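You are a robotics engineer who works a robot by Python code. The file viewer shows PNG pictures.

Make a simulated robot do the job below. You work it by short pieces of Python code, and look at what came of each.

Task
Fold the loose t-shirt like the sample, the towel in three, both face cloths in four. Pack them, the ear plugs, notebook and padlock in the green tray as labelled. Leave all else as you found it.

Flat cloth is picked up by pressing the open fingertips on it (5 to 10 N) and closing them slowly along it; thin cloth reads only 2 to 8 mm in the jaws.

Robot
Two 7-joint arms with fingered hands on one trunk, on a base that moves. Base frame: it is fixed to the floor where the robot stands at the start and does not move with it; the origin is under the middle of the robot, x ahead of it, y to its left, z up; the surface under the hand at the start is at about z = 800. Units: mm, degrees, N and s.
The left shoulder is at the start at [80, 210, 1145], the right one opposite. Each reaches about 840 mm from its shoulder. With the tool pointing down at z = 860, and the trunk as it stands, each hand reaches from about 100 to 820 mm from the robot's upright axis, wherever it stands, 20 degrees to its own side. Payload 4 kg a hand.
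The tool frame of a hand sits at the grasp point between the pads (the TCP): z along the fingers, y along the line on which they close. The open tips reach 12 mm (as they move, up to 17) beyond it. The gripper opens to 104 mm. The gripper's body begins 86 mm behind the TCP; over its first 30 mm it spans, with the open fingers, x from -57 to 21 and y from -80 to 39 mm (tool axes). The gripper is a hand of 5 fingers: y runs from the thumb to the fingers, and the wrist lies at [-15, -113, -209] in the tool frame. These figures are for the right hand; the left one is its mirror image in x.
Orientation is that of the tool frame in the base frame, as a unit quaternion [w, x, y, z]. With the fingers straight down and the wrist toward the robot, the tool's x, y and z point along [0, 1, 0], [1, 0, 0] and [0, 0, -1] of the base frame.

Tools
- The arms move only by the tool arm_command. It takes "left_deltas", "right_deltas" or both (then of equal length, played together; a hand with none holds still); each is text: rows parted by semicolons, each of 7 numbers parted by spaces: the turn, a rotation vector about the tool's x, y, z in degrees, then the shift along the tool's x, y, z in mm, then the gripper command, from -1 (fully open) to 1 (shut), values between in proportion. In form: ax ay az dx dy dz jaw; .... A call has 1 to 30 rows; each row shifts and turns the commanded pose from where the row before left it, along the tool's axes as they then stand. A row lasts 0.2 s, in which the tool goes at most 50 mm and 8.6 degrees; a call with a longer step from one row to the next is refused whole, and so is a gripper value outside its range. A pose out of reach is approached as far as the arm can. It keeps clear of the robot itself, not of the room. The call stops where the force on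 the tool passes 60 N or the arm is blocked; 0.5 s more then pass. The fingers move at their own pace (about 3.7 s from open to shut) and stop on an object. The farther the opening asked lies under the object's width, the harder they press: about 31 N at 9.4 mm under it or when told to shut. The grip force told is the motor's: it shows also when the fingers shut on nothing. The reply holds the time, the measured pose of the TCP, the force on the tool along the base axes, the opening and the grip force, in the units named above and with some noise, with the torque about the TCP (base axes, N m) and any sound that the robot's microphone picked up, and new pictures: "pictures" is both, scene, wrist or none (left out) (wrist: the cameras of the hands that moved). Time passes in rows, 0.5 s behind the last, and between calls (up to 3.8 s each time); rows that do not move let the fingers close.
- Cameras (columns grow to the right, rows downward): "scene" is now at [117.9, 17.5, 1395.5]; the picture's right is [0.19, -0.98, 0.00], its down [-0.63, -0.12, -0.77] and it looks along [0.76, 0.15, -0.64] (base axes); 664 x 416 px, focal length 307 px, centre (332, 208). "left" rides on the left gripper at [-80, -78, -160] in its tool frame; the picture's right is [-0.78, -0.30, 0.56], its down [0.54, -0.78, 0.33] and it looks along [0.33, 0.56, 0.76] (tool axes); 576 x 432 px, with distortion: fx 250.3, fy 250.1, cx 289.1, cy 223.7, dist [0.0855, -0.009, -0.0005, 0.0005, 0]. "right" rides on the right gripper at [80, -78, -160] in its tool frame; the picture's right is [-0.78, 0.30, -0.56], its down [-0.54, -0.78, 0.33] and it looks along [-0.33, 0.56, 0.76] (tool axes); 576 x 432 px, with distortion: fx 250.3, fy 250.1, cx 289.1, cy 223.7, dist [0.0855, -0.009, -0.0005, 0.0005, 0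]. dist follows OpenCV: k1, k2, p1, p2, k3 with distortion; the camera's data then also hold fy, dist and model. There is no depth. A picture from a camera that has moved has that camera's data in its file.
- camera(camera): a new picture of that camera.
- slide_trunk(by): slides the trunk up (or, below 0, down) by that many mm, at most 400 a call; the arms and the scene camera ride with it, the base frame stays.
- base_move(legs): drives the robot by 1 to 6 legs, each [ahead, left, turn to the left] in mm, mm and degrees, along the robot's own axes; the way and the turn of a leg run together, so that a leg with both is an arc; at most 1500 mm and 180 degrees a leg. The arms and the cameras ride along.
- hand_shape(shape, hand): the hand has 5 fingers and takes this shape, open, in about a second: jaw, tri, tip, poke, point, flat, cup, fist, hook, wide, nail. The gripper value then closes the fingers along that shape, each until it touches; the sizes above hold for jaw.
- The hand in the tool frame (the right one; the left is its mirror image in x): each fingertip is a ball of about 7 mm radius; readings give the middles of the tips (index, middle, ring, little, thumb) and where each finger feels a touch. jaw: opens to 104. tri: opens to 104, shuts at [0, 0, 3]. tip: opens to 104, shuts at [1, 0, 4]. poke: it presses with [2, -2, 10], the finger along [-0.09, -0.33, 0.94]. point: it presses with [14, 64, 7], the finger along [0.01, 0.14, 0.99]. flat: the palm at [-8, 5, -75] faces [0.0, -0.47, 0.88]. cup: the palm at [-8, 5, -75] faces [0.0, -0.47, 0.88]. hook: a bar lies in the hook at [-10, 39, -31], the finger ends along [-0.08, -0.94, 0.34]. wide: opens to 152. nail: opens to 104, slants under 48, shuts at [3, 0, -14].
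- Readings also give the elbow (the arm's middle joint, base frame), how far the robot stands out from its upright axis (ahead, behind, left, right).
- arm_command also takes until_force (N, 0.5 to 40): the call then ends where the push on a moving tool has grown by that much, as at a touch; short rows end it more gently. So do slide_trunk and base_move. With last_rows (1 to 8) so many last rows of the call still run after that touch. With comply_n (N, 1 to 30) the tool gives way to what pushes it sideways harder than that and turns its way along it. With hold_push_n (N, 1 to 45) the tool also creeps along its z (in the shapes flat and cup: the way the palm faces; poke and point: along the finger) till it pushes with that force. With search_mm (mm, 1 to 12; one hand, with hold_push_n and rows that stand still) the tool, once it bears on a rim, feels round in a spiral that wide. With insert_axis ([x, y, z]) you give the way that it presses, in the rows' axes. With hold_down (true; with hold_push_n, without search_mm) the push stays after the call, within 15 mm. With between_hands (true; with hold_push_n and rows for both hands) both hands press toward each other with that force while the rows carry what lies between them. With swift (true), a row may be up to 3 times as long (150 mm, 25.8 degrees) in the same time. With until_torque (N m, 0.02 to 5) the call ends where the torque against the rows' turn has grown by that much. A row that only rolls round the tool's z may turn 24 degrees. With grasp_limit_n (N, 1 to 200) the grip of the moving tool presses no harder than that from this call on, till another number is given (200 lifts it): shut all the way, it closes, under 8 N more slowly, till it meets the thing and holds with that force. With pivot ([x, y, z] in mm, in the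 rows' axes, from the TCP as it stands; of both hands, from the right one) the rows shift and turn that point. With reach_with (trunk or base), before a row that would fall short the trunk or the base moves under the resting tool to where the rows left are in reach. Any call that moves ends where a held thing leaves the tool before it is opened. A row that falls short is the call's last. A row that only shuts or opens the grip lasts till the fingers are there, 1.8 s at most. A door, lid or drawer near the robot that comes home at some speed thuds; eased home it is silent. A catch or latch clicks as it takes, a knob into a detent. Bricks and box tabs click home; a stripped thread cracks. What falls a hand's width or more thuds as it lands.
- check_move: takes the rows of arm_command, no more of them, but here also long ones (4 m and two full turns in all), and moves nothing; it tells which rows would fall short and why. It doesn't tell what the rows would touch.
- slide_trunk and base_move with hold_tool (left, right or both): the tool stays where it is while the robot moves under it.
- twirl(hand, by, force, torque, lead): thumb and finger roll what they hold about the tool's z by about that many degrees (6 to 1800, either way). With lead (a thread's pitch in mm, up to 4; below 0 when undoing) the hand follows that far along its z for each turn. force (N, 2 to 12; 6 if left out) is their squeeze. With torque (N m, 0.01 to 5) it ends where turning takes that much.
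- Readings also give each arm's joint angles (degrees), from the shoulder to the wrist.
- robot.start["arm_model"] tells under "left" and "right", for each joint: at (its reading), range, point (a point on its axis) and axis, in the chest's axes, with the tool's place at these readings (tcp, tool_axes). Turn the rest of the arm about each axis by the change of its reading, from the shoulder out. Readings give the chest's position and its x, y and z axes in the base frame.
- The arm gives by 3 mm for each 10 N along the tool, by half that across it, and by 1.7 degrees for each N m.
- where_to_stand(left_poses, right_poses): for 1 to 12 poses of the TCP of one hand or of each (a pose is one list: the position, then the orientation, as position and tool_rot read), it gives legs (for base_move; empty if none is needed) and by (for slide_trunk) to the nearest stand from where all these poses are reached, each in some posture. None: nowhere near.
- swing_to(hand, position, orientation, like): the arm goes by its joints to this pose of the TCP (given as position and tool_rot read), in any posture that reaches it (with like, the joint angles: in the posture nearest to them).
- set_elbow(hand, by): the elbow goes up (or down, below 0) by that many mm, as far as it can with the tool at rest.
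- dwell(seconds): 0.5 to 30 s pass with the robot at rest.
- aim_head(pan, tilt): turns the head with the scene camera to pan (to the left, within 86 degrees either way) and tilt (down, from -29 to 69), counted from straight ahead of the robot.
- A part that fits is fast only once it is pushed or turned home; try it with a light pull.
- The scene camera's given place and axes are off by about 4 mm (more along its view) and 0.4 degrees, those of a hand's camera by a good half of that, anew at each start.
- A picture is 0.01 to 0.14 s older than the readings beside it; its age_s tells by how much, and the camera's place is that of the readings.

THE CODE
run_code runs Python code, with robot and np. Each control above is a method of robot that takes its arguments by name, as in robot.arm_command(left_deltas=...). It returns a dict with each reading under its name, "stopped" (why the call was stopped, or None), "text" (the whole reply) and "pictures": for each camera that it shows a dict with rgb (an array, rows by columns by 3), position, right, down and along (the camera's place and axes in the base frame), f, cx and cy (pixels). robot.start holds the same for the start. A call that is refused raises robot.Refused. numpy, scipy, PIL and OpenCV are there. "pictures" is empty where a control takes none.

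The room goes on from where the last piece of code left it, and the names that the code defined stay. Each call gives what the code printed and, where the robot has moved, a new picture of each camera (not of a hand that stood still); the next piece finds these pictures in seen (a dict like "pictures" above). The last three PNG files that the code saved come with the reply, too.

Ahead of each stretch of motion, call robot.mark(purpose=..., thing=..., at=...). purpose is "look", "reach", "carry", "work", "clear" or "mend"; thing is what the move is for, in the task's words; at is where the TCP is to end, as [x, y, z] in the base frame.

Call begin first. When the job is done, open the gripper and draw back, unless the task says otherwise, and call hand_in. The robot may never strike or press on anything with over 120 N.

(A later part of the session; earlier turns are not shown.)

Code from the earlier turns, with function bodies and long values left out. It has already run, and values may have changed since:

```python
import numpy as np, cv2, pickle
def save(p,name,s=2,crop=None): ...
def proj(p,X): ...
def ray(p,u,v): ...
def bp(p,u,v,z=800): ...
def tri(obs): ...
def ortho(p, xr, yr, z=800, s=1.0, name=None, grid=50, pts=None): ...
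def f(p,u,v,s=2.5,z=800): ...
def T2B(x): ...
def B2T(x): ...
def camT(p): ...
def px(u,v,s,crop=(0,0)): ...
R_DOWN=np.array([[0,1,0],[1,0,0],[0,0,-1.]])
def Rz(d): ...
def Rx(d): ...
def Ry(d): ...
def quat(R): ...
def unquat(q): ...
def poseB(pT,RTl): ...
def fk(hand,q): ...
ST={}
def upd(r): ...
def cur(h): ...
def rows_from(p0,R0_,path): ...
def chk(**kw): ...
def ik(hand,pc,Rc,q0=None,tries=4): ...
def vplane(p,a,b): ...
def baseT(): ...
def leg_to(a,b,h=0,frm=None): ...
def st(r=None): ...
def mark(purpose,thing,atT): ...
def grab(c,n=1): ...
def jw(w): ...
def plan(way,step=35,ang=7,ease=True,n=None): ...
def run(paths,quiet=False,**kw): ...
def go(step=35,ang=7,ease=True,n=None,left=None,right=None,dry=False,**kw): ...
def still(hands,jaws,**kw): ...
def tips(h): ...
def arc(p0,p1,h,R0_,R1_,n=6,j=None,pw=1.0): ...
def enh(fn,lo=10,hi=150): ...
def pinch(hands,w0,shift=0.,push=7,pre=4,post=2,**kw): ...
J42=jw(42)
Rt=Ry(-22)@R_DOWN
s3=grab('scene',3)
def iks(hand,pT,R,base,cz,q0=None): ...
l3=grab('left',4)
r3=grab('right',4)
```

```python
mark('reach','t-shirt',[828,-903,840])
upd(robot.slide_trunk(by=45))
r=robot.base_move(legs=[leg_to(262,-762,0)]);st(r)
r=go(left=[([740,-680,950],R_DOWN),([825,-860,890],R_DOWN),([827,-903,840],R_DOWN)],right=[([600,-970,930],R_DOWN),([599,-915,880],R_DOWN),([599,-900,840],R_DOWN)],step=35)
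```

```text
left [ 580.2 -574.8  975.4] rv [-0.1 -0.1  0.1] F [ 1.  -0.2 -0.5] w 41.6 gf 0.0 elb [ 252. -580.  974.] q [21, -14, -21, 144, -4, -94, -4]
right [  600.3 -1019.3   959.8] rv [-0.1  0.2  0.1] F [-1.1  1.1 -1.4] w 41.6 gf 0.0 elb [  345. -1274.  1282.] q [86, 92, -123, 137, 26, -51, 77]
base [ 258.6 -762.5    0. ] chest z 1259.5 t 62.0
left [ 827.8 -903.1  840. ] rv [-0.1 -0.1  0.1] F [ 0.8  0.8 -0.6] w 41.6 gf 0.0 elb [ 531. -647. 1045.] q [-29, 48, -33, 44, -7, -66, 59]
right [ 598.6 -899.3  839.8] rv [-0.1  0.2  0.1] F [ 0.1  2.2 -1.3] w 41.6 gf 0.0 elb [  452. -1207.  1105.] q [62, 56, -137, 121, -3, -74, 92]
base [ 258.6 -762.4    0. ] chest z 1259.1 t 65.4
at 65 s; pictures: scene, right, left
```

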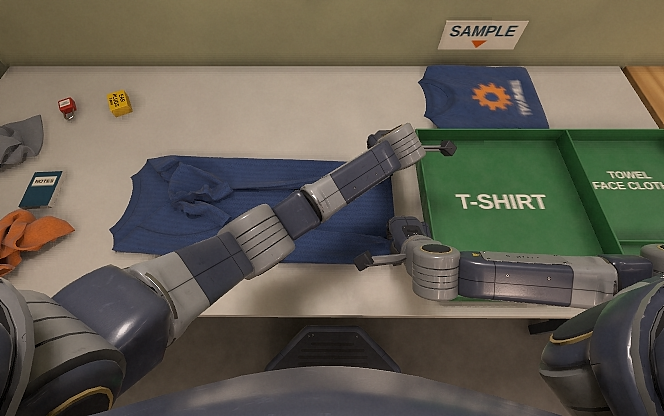

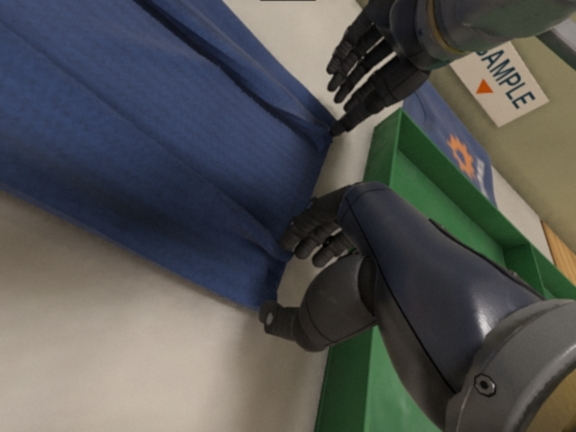

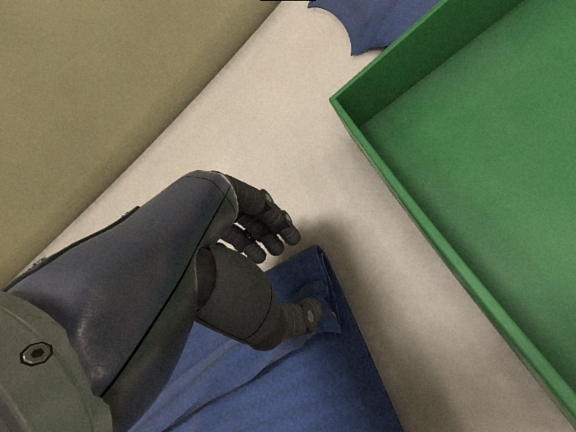

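```python
l3=grab('left',3);r3=grab('right',3);s3=grab('scene',4)
ortho(l3,(720,920),(-980,-780),z=805,s=4,name='a.png',pts=tips('left'));enh('a.png',0,190)
ortho(r3,(520,720),(-980,-780),z=805,s=4,name='b.png',pts=tips('right'));enh('b.png',0,190)
ortho(s3,(540,940),(-700,-170),z=805,s=2.6,name='c.png');enh('c.png',10,160)
```

```text
at 65 s; pictures: a.png, b.png, c.png
```

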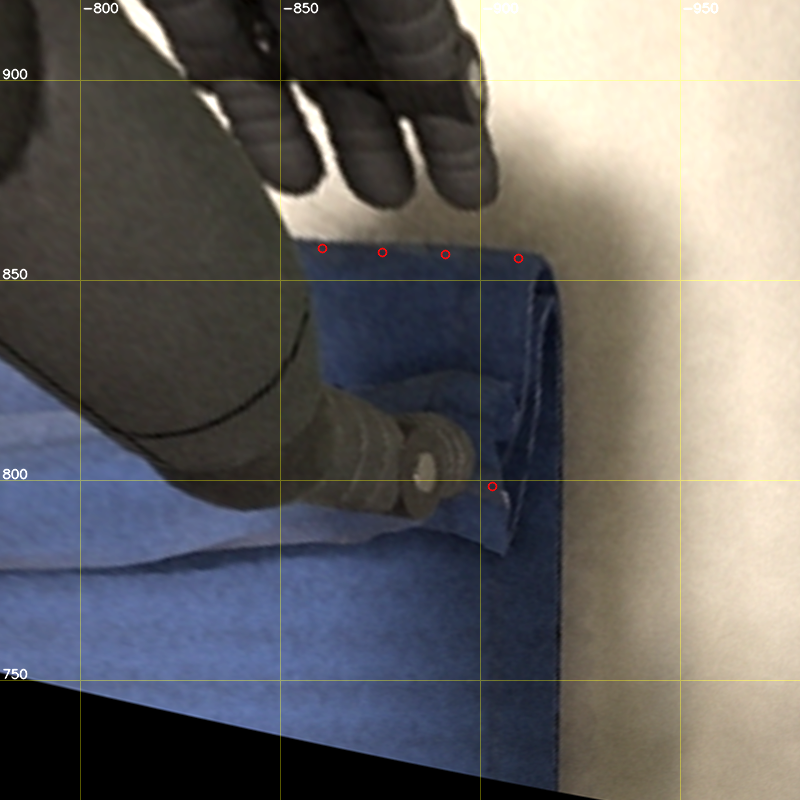

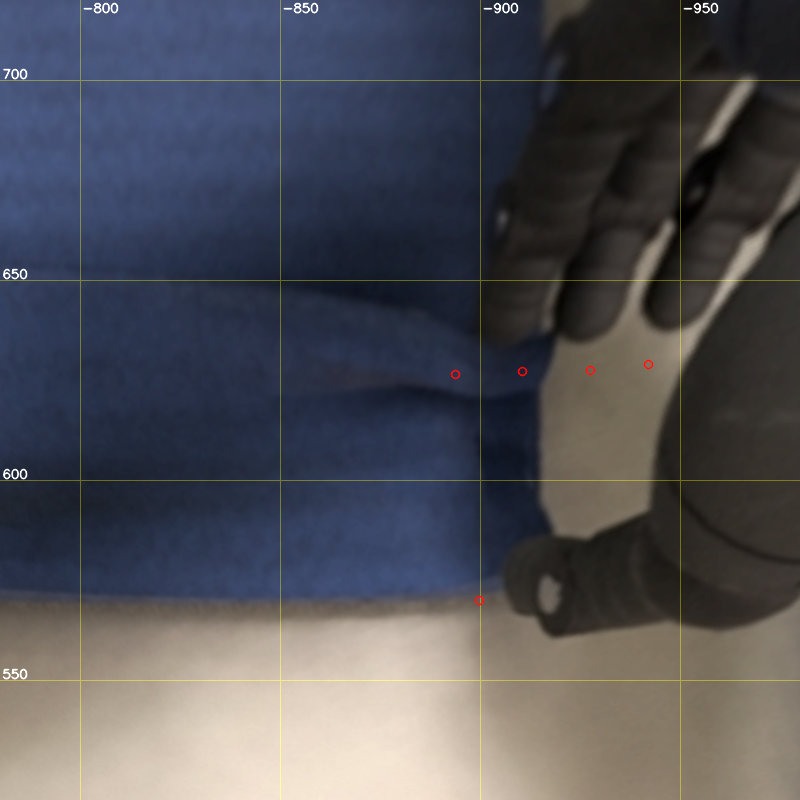

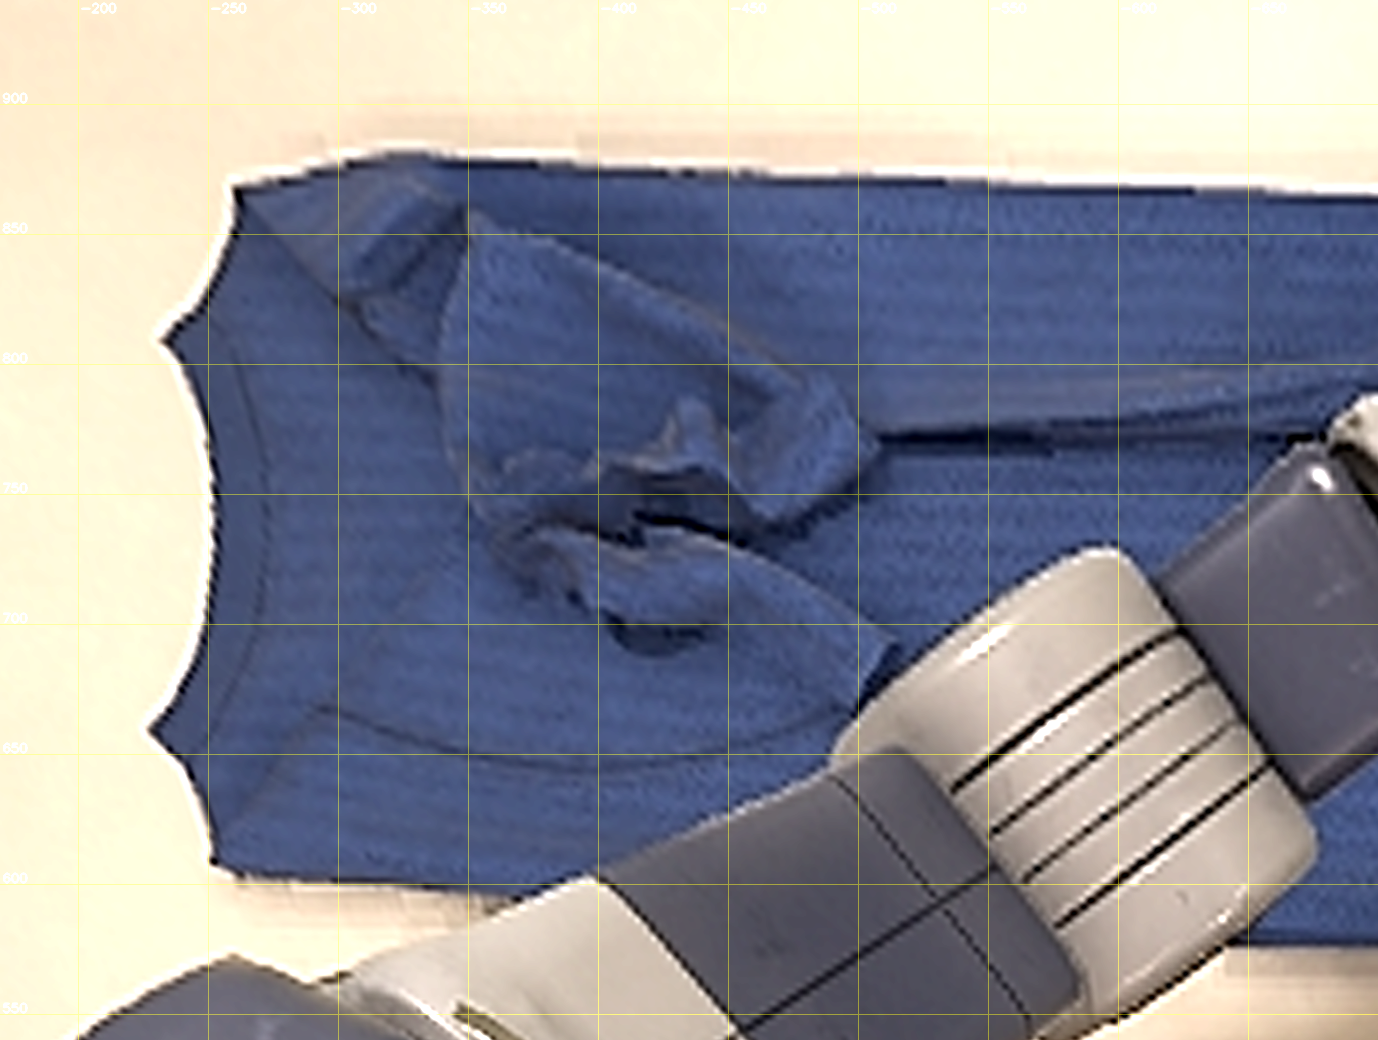

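```python
mark('reach','t-shirt',[826,-900,813])
r=go(left=[([826,-900,820],R_DOWN)],right=[([602,-899,820],R_DOWN)],step=10,quiet=True)
r=pinch(['left','right'],42,shift={'left':-15,'right':15},pre=5,grasp_limit_n=18)
mark('work','t-shirt',[812,-890,870])
pl,pr=cur('left')[0],cur('right')[0]
r=go(left=[([pl[0],-893,870],R_DOWN)],right=[([pr[0],-892,870],R_DOWN)],step=14)
print(ST['left_fingertips'],ST['right_fingertips'])
```

```text
left [ 812.  -900.6  812.9] rv [-0.3 -0.4  0.1] F [3.6 0.2 7. ] w 15.8 gf 18.2 elb [ 519. -641. 1033.] q [-30, 44, -34, 45, -10, -63, 62]
right [ 617.  -897.8  814.8] rv [ 0.2 -0.4  0.2] F [-2.6  0.9  7.3] w 14.8 gf 17.7 elb [  453. -1201.  1097.] q [61, 55, -136, 114, -3, -69, 91]
base [ 258.6 -762.4    0. ] chest z 1259.2 t 70.2
left [ 811.5 -891.9  864.8] rv [0.2 0.1 0.1] F [-0.9 -0.1 -2.1] w 11.3 gf 18.0 elb [ 524. -634. 1034.] q [-27, 45, -32, 55, -8, -73, 57]
right [ 617.5 -892.6  866.1] rv [0.1 0.5 0.1] F [ 1.1  3.5 -2.3] w 6.2 gf 18.0 elb [  459. -1203.  1106.] q [59, 57, -129, 123, 4, -77, 86]
base [ 258.6 -762.4    0. ] chest z 1259.1 t 72.0
[[-5.4, 14.1, 4.8], [10.3, 12.1, 3.4], [28.8, 9.8, 1.4], [42.7, 8.5, -12.7], [-1.4, -6.6, 1.2]] [[7.8, 13.3, 4.3], [-10.9, 11.1, 4.1], [-26.3, 5.7, -0.1], [-43.1, 8.0, -12.6], [1.3, -4.5, 2.1]]
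at 72 s; pictures: scene, right, left
```

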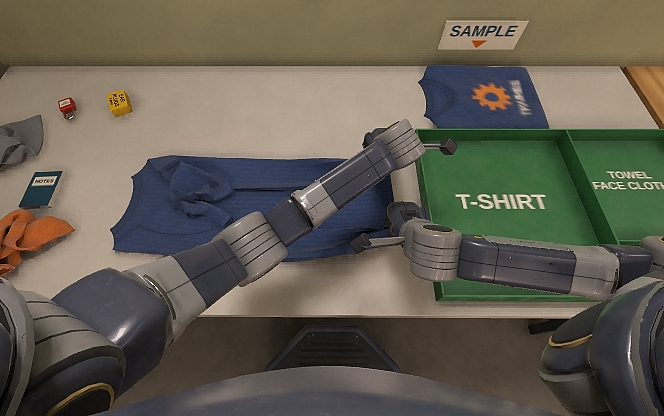

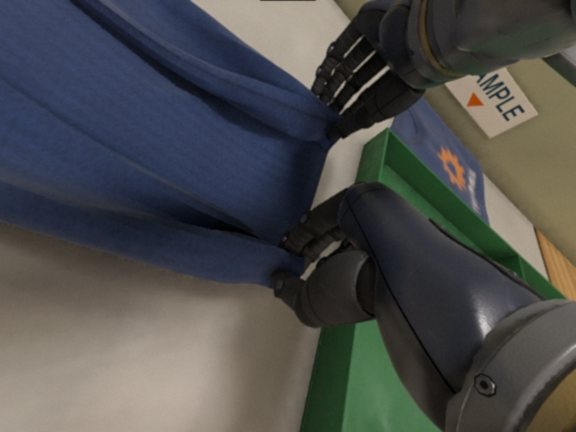

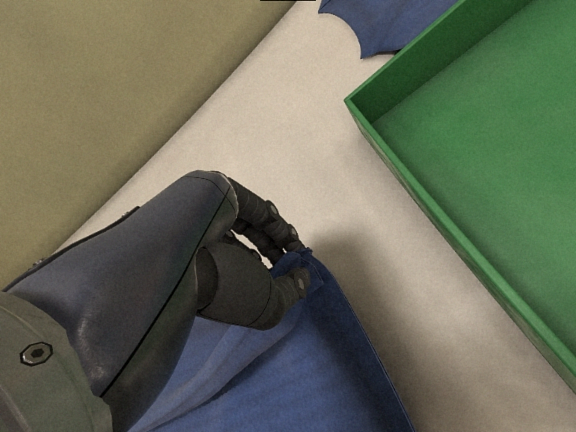

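```python
mark('work','t-shirt',[833,-292,835])
RL=Rx(-12)@R_DOWN
r=go(left=[([812,-872,925],R_DOWN),([814,-835,980],RL)],right=[([617,-872,925],R_DOWN),([619,-835,980],RL)],step=25,quiet=True)
a0,b0,_=baseT()
r=robot.base_move(legs=[leg_to(a0+14,b0+450,0)]);st(r)
```

```text
left [ 827.6 -385.6  980.5] rv [-12.    0.1  -0.3] F [ 0.5  1.  -0.9] w 11.2 gf 18.3 elb [ 536. -142. 1022.] q [-15, 42, -26, 82, 1, -84, 44]
right [ 633.3 -384.8  979.6] rv [-12.   -0.3  -0.5] F [ 1.2  2.1 -0.7] w 5.3 gf 18.1 elb [ 606. -635. 1138.] q [20, 66, -97, 124, 29, -115, 90]
base [ 2.737e+02 -3.076e+02  1.000e-01] chest z 1258.6 t 77.2
at 77 s; pictures: scene, right, left
```

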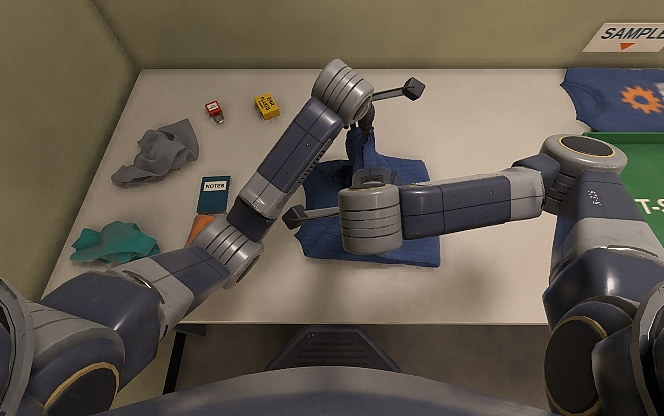

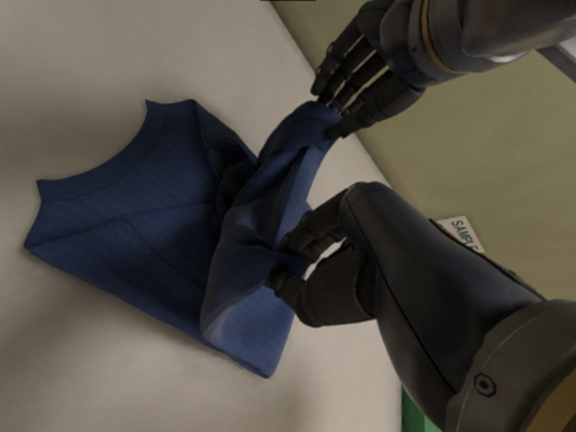

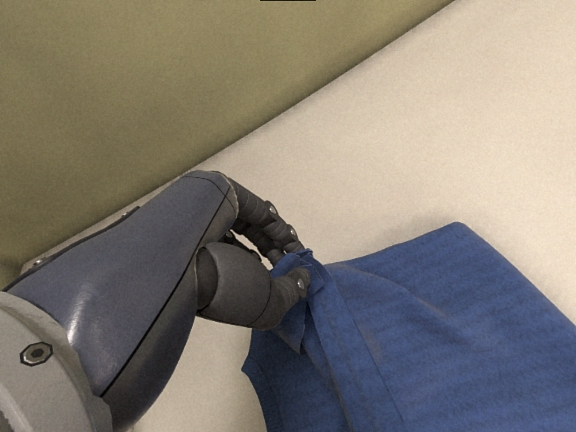

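```python
l3=grab('left',3);r3=grab('right',3);s3=grab('scene',4)
ortho(s3,(500,1000),(-700,-150),z=806,s=2,name='a.png')
ortho(r3,(500,1000),(-700,-150),z=806,s=2,name='b.png')
ortho(s3,(450,1200),(-200,350),z=806,s=1.6,name='c.png')
SC=s3
```

```text
at 78 s; pictures: a.png, b.png, c.png
```

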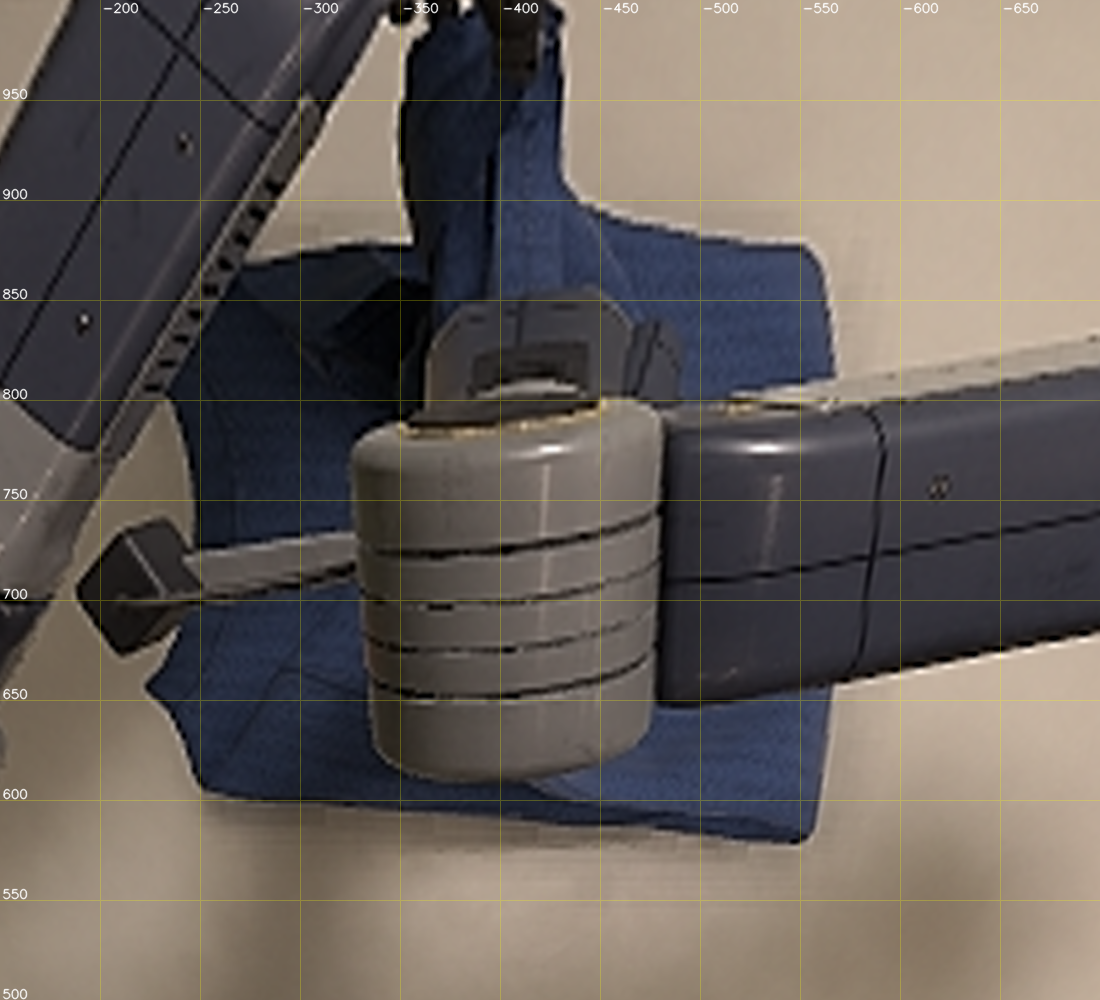

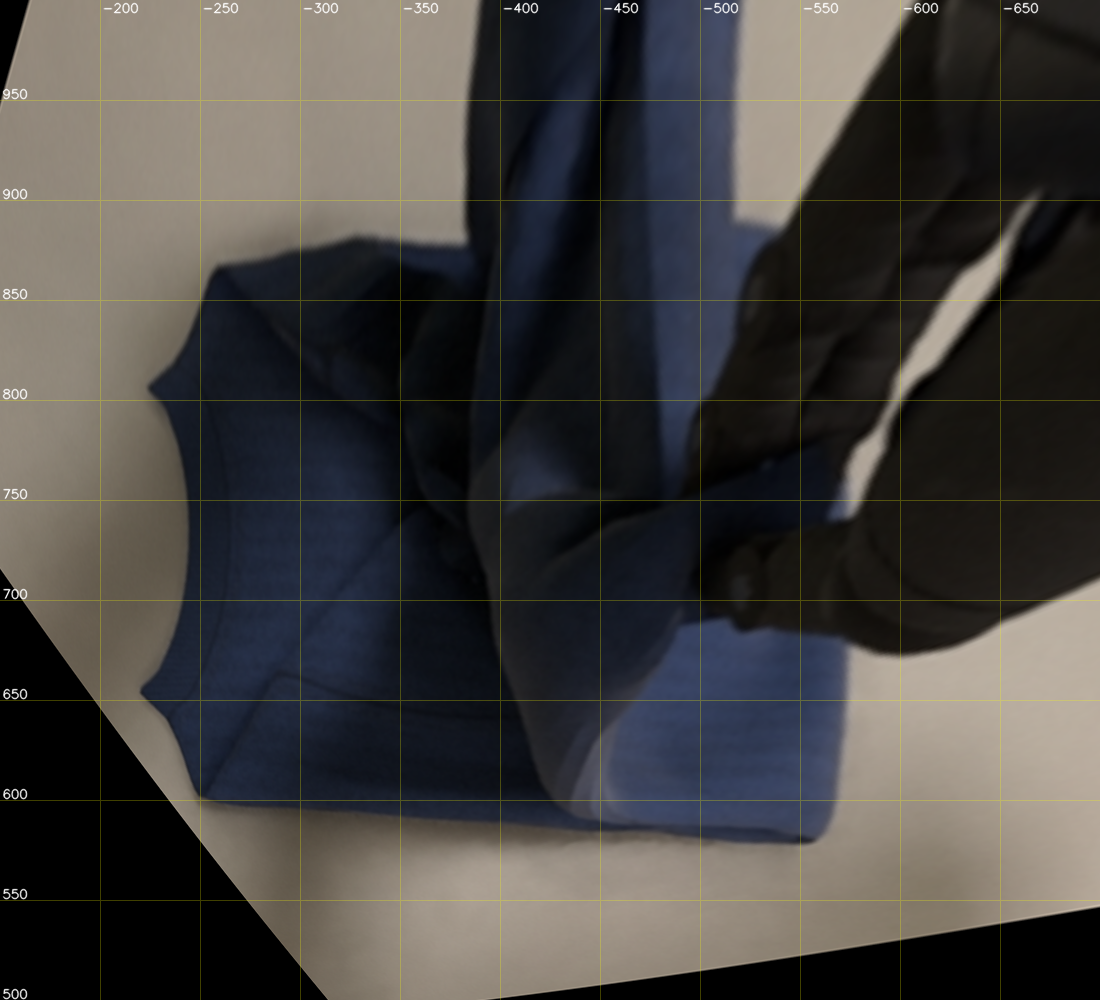

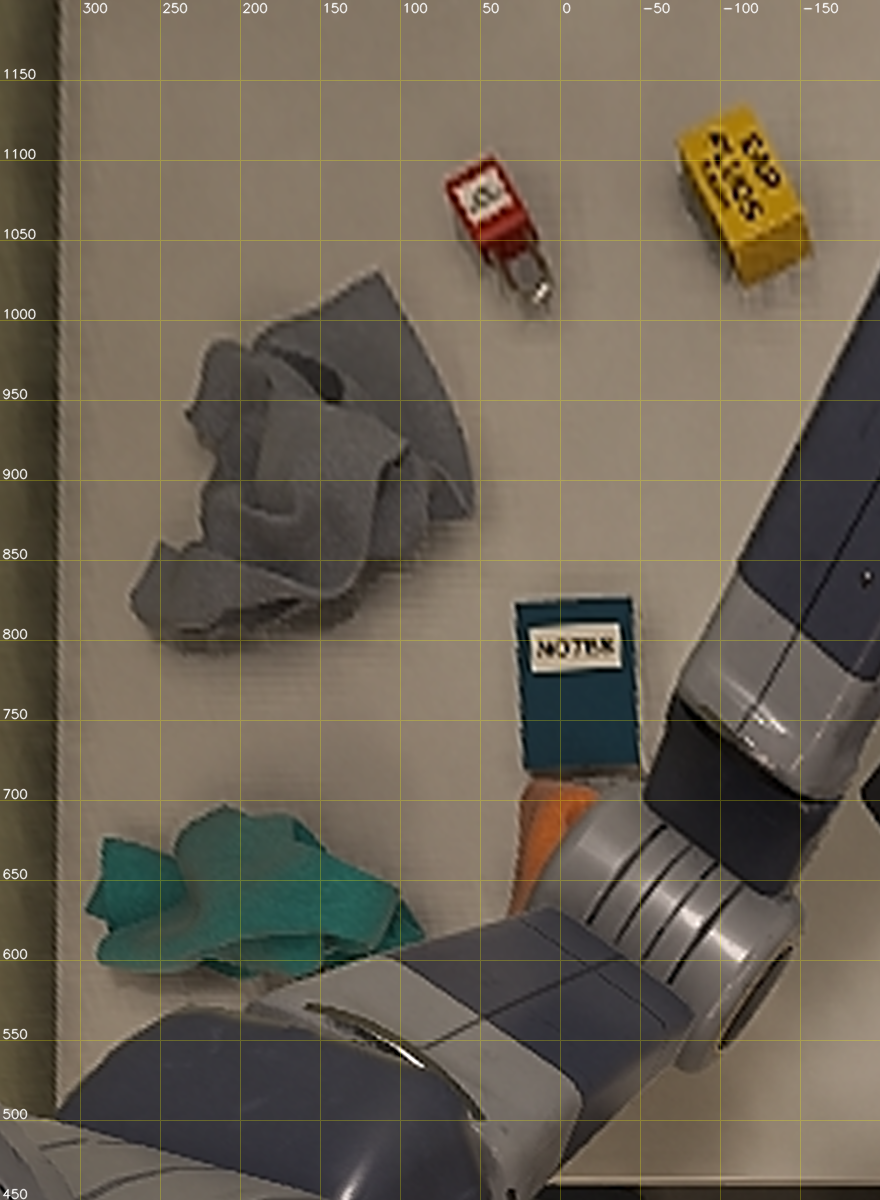

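```python
RL=Rx(-25)@R_DOWN
r=go(left=[([831,-312,915],Rx(-18)@R_DOWN),([834,-258,842],RL)],right=[([634,-312,915],Rx(-15)@R_DOWN),([634,-256,836],Rx(-20)@R_DOWN)],step=18)
```

```text
left [ 834.5 -257.1  841.9] rv [-24.8   0.1   0.1] F [ 2.6  0.8 -1.8] w 11.2 gf 17.4 elb [432. -88. 968.] q [5, 19, -18, 80, 19, -56, 18]
right [ 634.3 -253.8  835.7] rv [-20.1  -0.1   0.2] F [-0.6  4.2 -1.2] w 5.2 gf 18.3 elb [ 621. -464. 1129.] q [-16, 63, -108, 83, 34, -100, 103]
base [ 2.737e+02 -3.074e+02  1.000e-01] chest z 1258.0 t 81.1
at 81 s; pictures: scene, right, left
```

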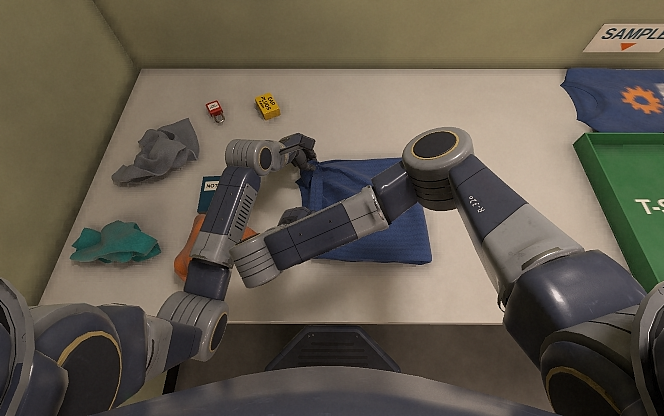

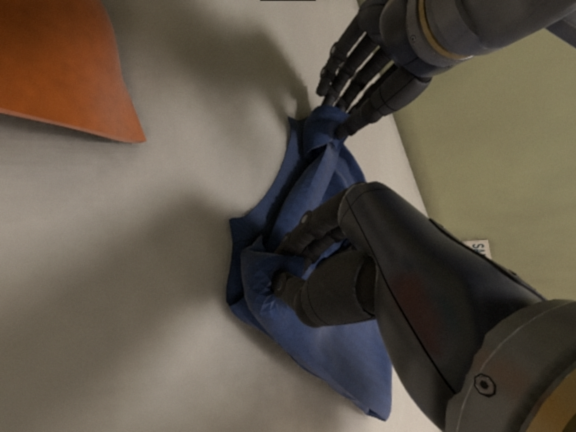

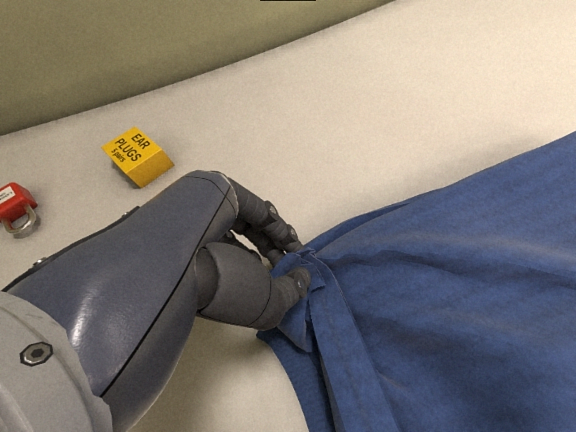

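```python
l3=grab('left',3);r3=grab('right',3);s3=grab('scene',4)
ortho(s3,(500,1000),(-700,-150),z=810,s=2,name='a.png')
save(r3,'b.png',4,crop=(190,60,440,432));enh('b.png',0,170)
save(l3,'c.png',3,crop=(200,130,576,432));enh('c.png',0,190)
```

```text
at 82 s; pictures: a.png, b.png, c.png
```

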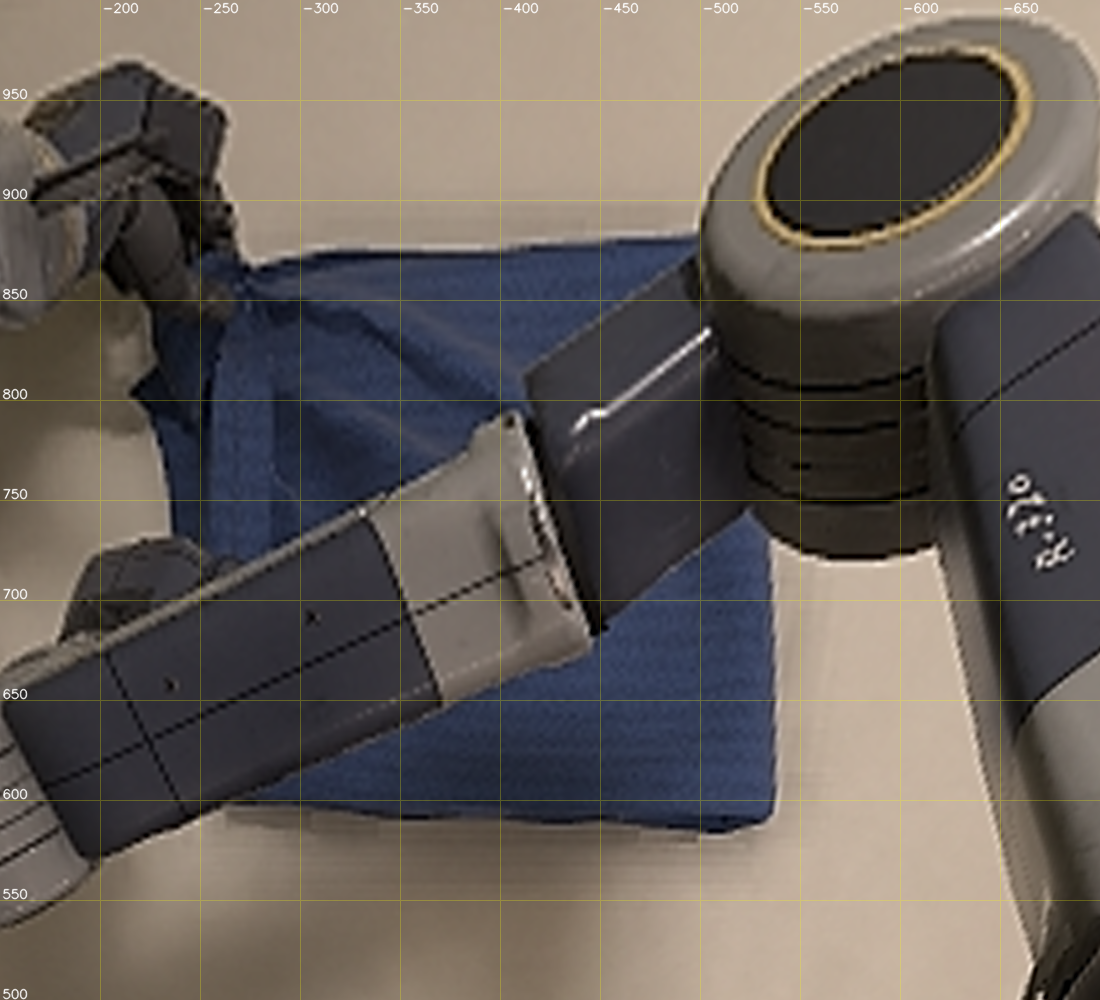

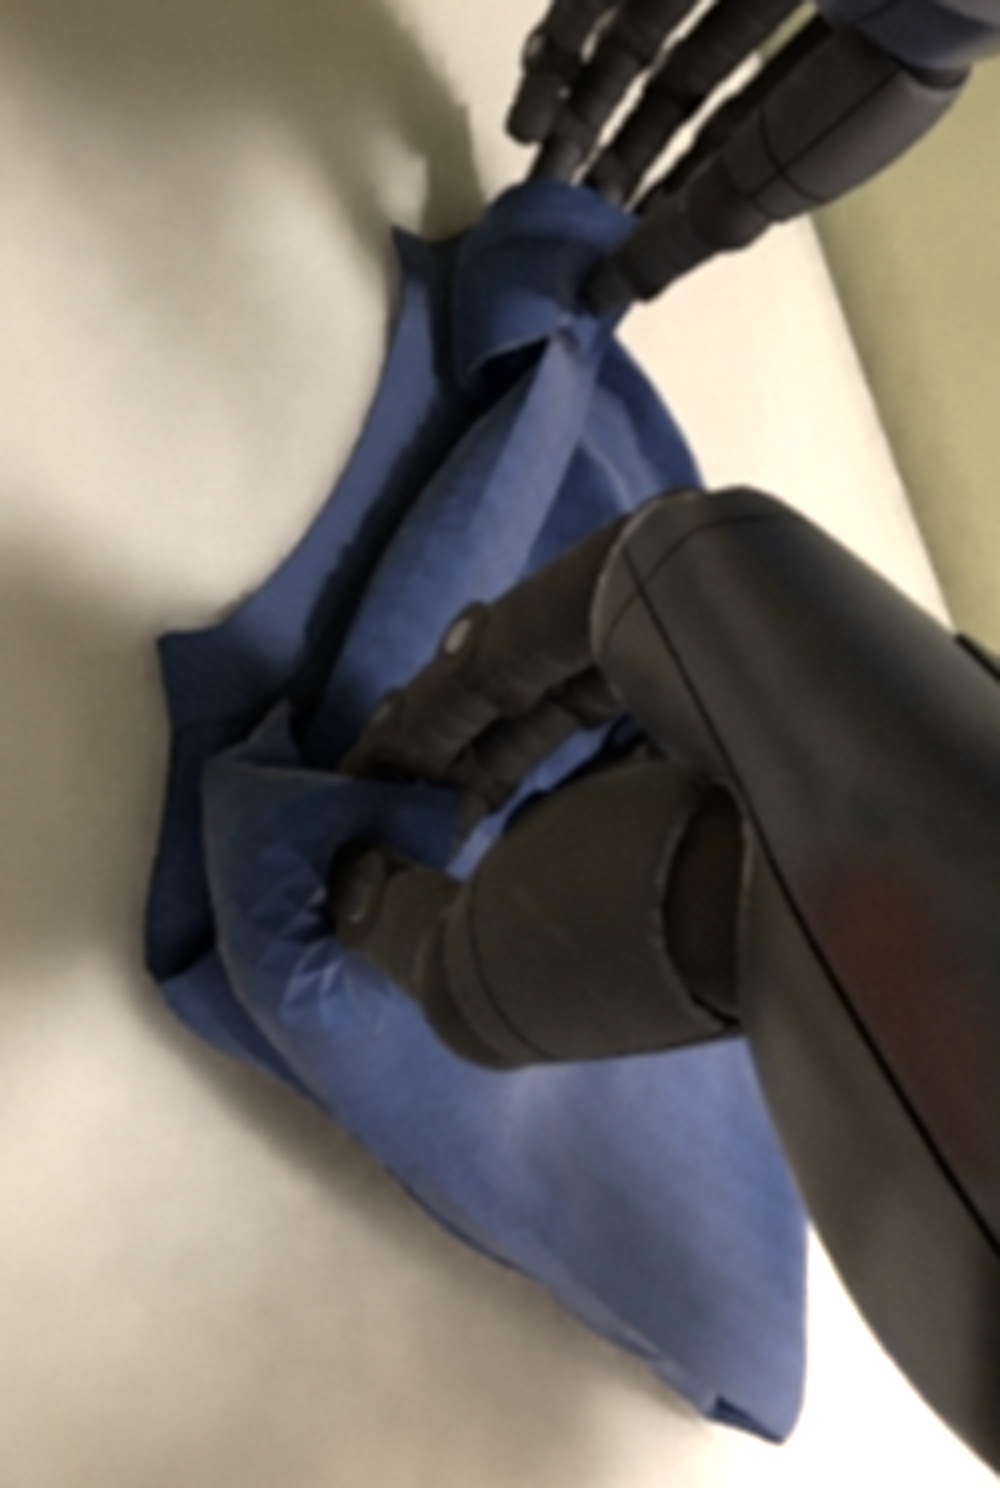

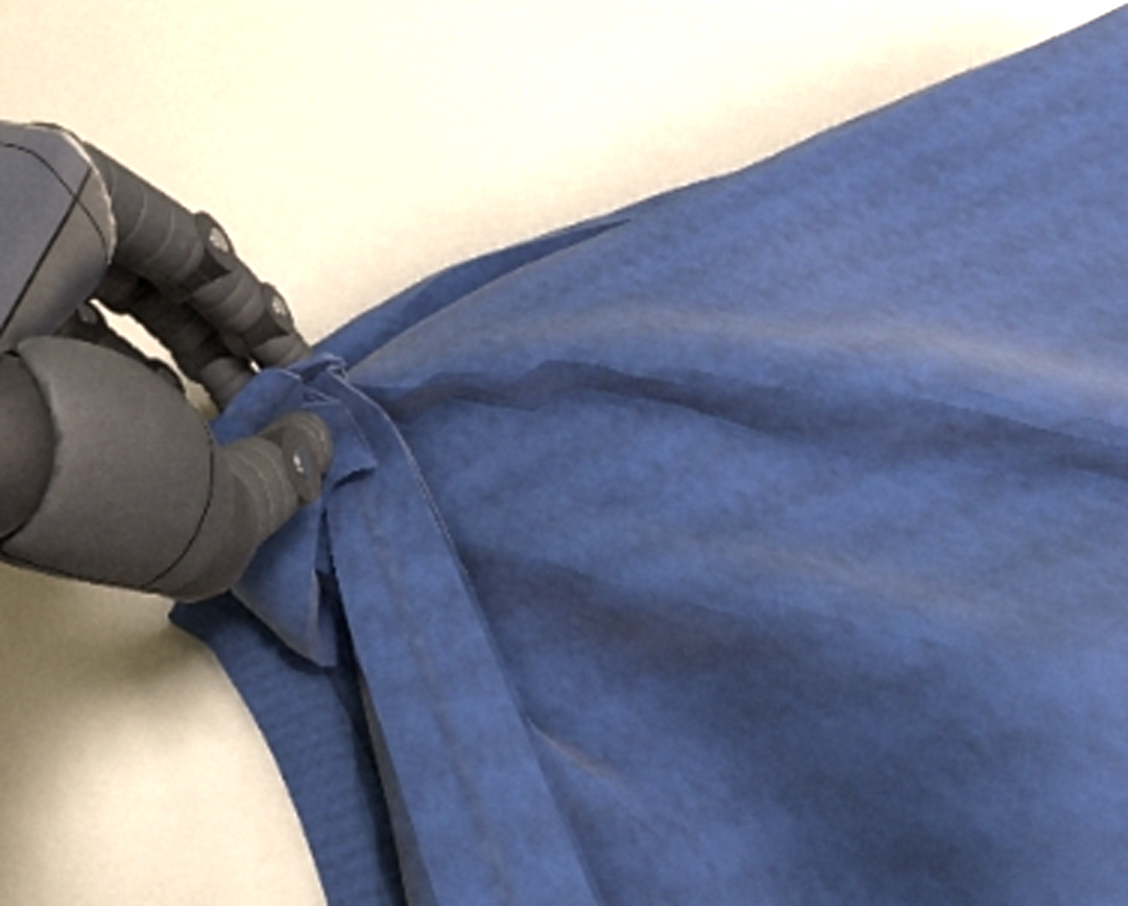

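```python
mark('mend','t-shirt',[825,-610,1105])
r=robot.slide_trunk(by=140,hold_tool='both');st(r)
pathL=[([833,-300,925],Rx(-25)@R_DOWN),([830,-410,1050],Rx(-25)@R_DOWN),([826,-530,1115],Rx(-25)@R_DOWN),([824,-615,1105],Rx(-25)@R_DOWN)]
pathR=[([634,-300,925],Rx(-15)@R_DOWN),([632,-410,1050],Rx(-8)@R_DOWN),([629,-530,1115],Rx(-3)@R_DOWN),([627,-615,1105],R_DOWN)]
r=go(left=pathL,right=pathR,step=28)
```

```text
left [ 834.5 -257.3  841.9] rv [-24.8   0.1   0.1] F [ 3.   0.7 -1.7] w 11.2 gf 18.1 elb [ 438.  -89. 1110.] q [4, 20, -20, 52, 30, -30, 6]
right [ 634.1 -253.4  835. ] rv [-20.1  -0.1   0.2] F [ 0.4  3.3 -1. ] w 5.2 gf 17.4 elb [ 574. -434. 1212.] q [-26, 50, -113, 56, 29, -80, 107]
base [ 2.737e+02 -3.074e+02  1.000e-01] chest z 1398.3 t 84.4
left [ 822.6 -614.2 1106.3] rv [-25.3   0.1  -0.2] F [ 1.   0.6 -2.4] w 11.1 gf 18.1 elb [ 550. -259. 1233.] q [-41, 60, -24, 41, 0, -59, 69]
right [ 626.3 -617.  1105.9] rv [-0.1  0.1 -0.4] F [ 0.8  3.1 -1.2] w 5.2 gf 18.1 elb [ 336. -811. 1480.] q [91, 104, -124, 132, 32, -35, 74]
base [ 2.737e+02 -3.074e+02  1.000e-01] chest z 1398.6 t 89.6
at 90 s; pictures: scene, right, left
```

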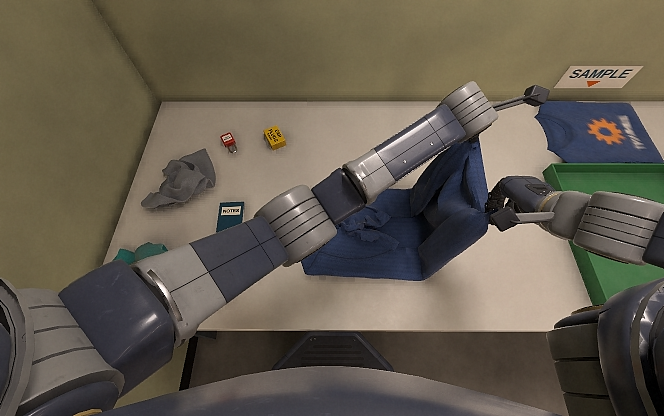

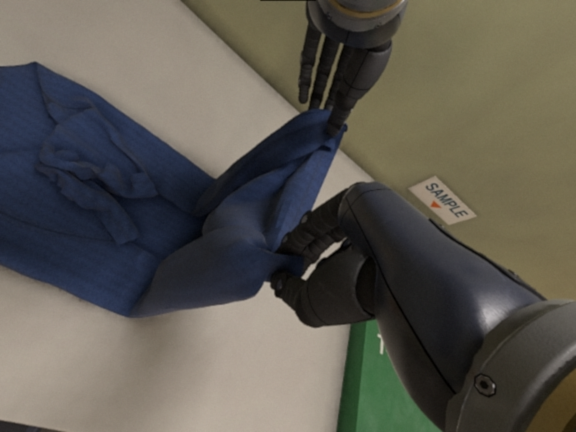

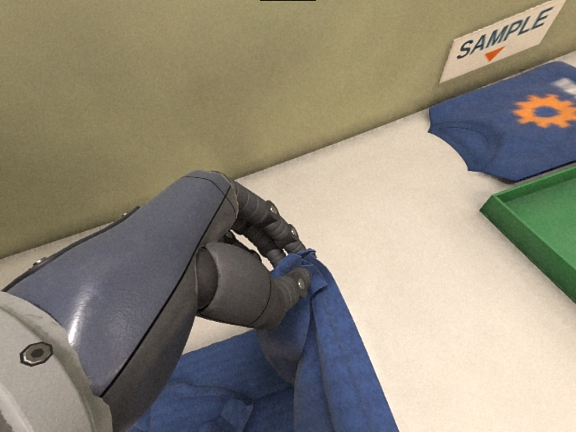

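```python
l3=grab('left',3);r3=grab('right',3);s3=grab('scene',4)
ortho(s3,(500,1000),(-700,-150),z=806,s=2,name='a.png')
ortho(r3,(500,1000),(-700,-150),z=806,s=2,name='b.png')
save(r3,'c.png',3,crop=(0,40,400,380));enh('c.png',0,170)
```

```text
at 90 s; pictures: a.png, b.png, c.png
```

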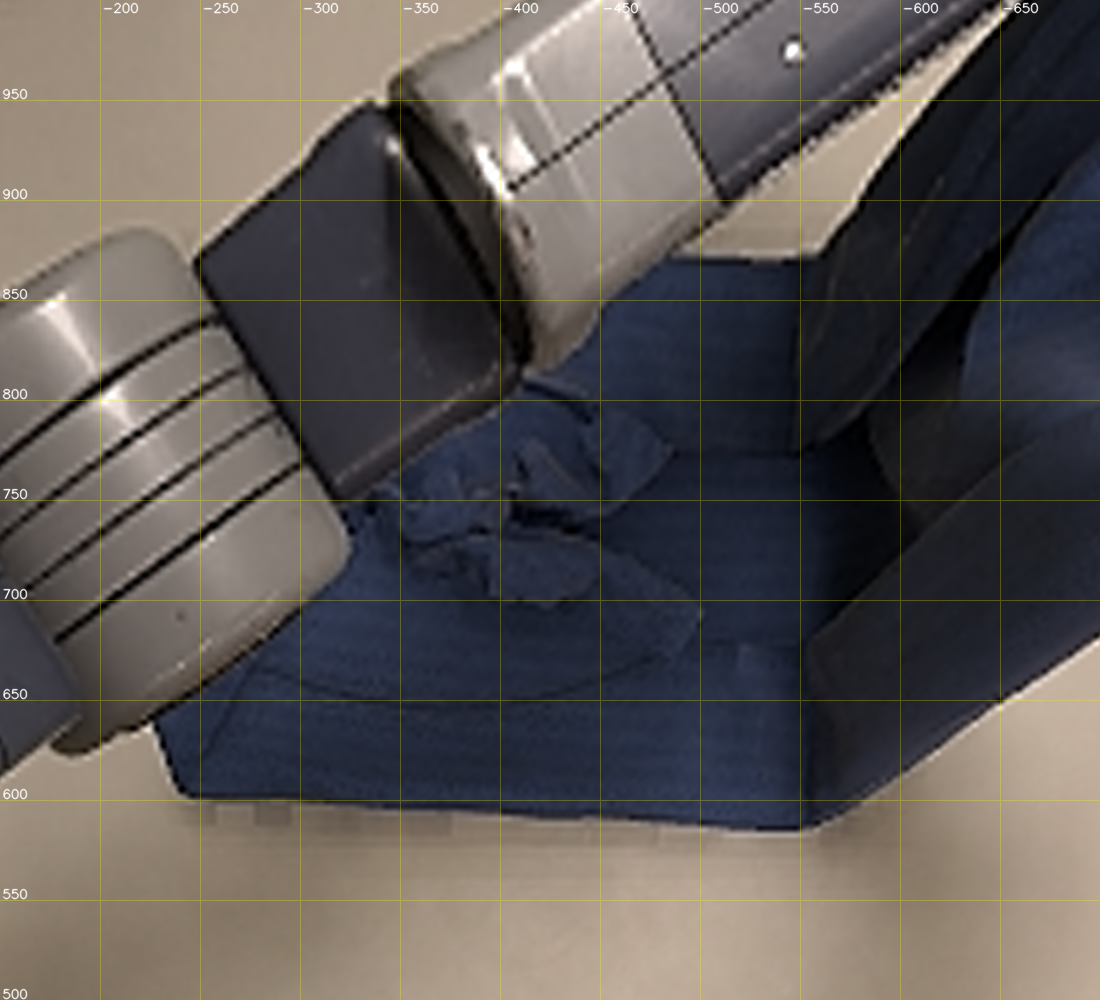

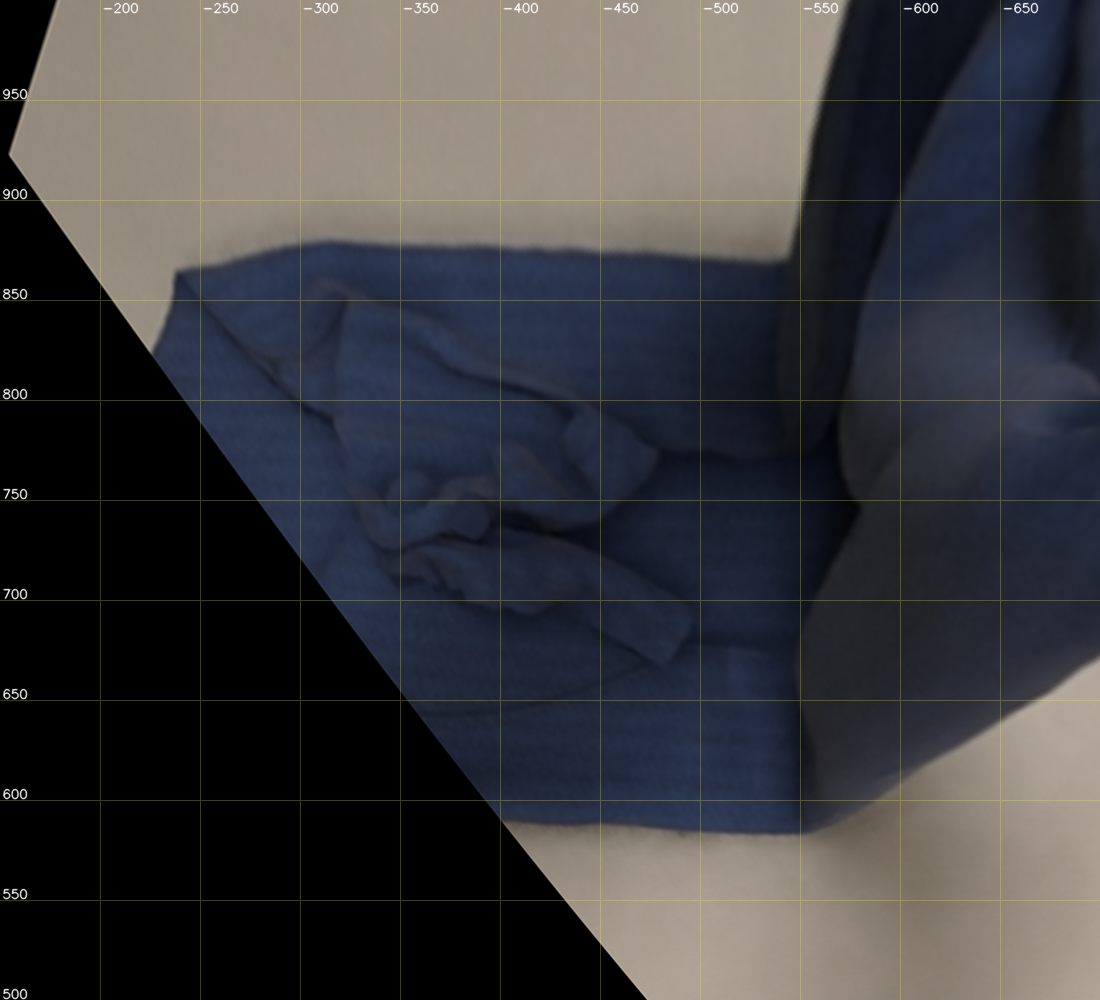

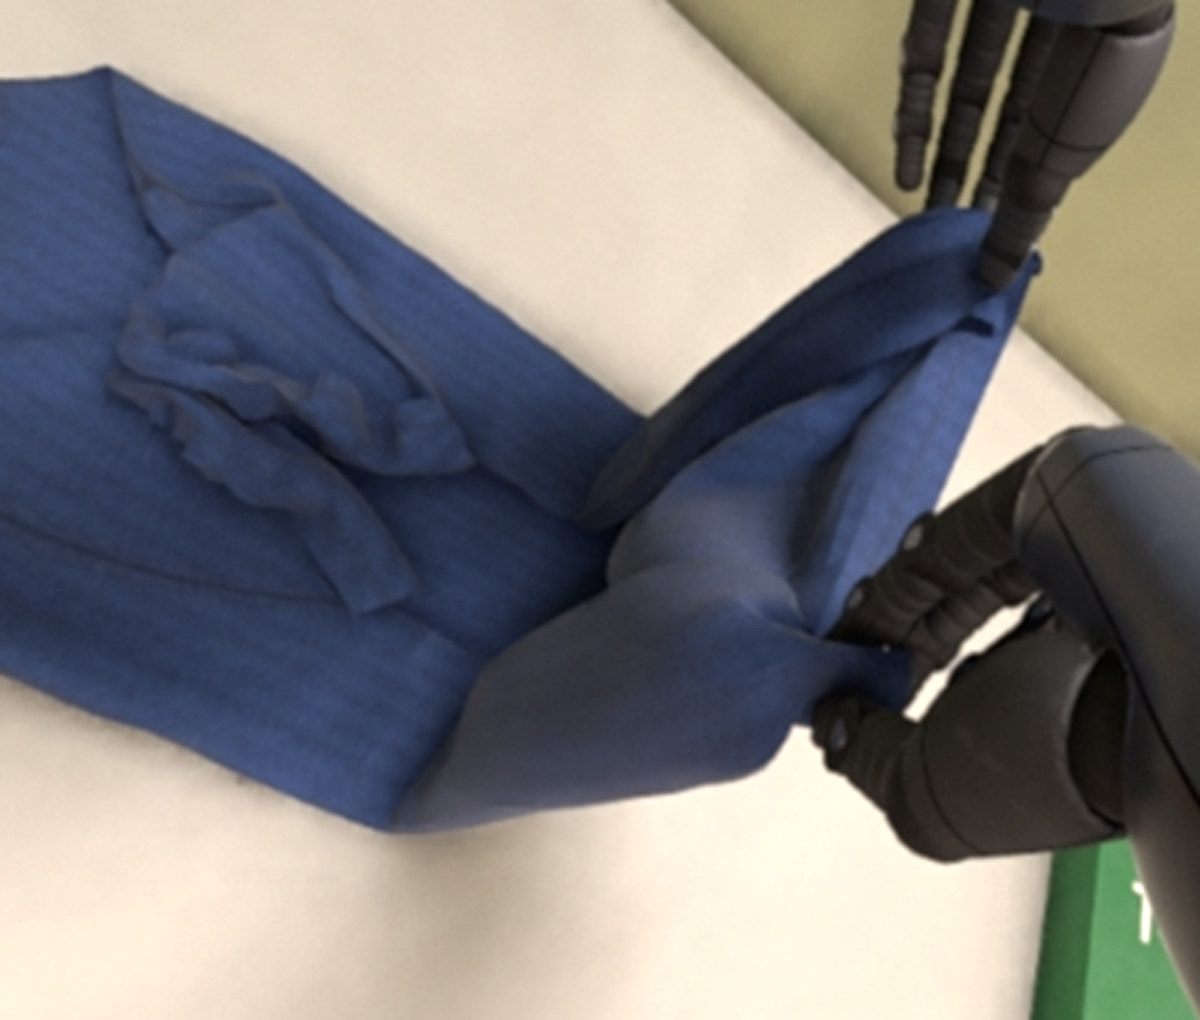

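```python
mark('mend','t-shirt',[828,-320,845])
pathL=[([824,-560,1078],Rx(-25)@R_DOWN),([825,-480,1022],Rx(-28)@R_DOWN),([826,-400,960],Rx(-32)@R_DOWN),([828,-348,898],Rx(-36)@R_DOWN),([829,-325,852],Rx(-38)@R_DOWN)]
pathR=[([627,-560,1078],Rx(-3)@R_DOWN),([628,-480,1022],Rx(-10)@R_DOWN),([629,-400,960],Rx(-18)@R_DOWN),([630,-348,898],Rx(-26)@R_DOWN),([630,-325,846],Rx(-32)@R_DOWN)]
r=go(left=pathL,right=pathR,step=24)
l3=grab('left',3);r3=grab('right',3);s3=grab('scene',4)
ortho(s3,(500,1000),(-700,-150),z=810,s=2,name='a.png')
ortho(l3,(500,1000),(-700,-150),z=815,s=2,name='b.png')
```

```text
left [ 828.  -322.6  852.2] rv [-37.6  -0.1   0. ] F [ 2.3 -0.4 -1.5] w 9.7 gf 17.6 elb [ 445.  -92. 1112.] q [1, 21, -24, 47, 53, -23, -3]
right [ 628.3 -323.7  846.6] rv [-32.2  -0.3   0.1] F [-1.6  3.3 -1.3] w 5.0 gf 18.3 elb [ 538. -496. 1162.] q [-14, 37, -100, 61, 7, -94, 90]
base [ 2.737e+02 -3.074e+02  1.000e-01] chest z 1398.6 t 94.0
at 94 s; pictures: scene, right, left, a.png, b.png
```

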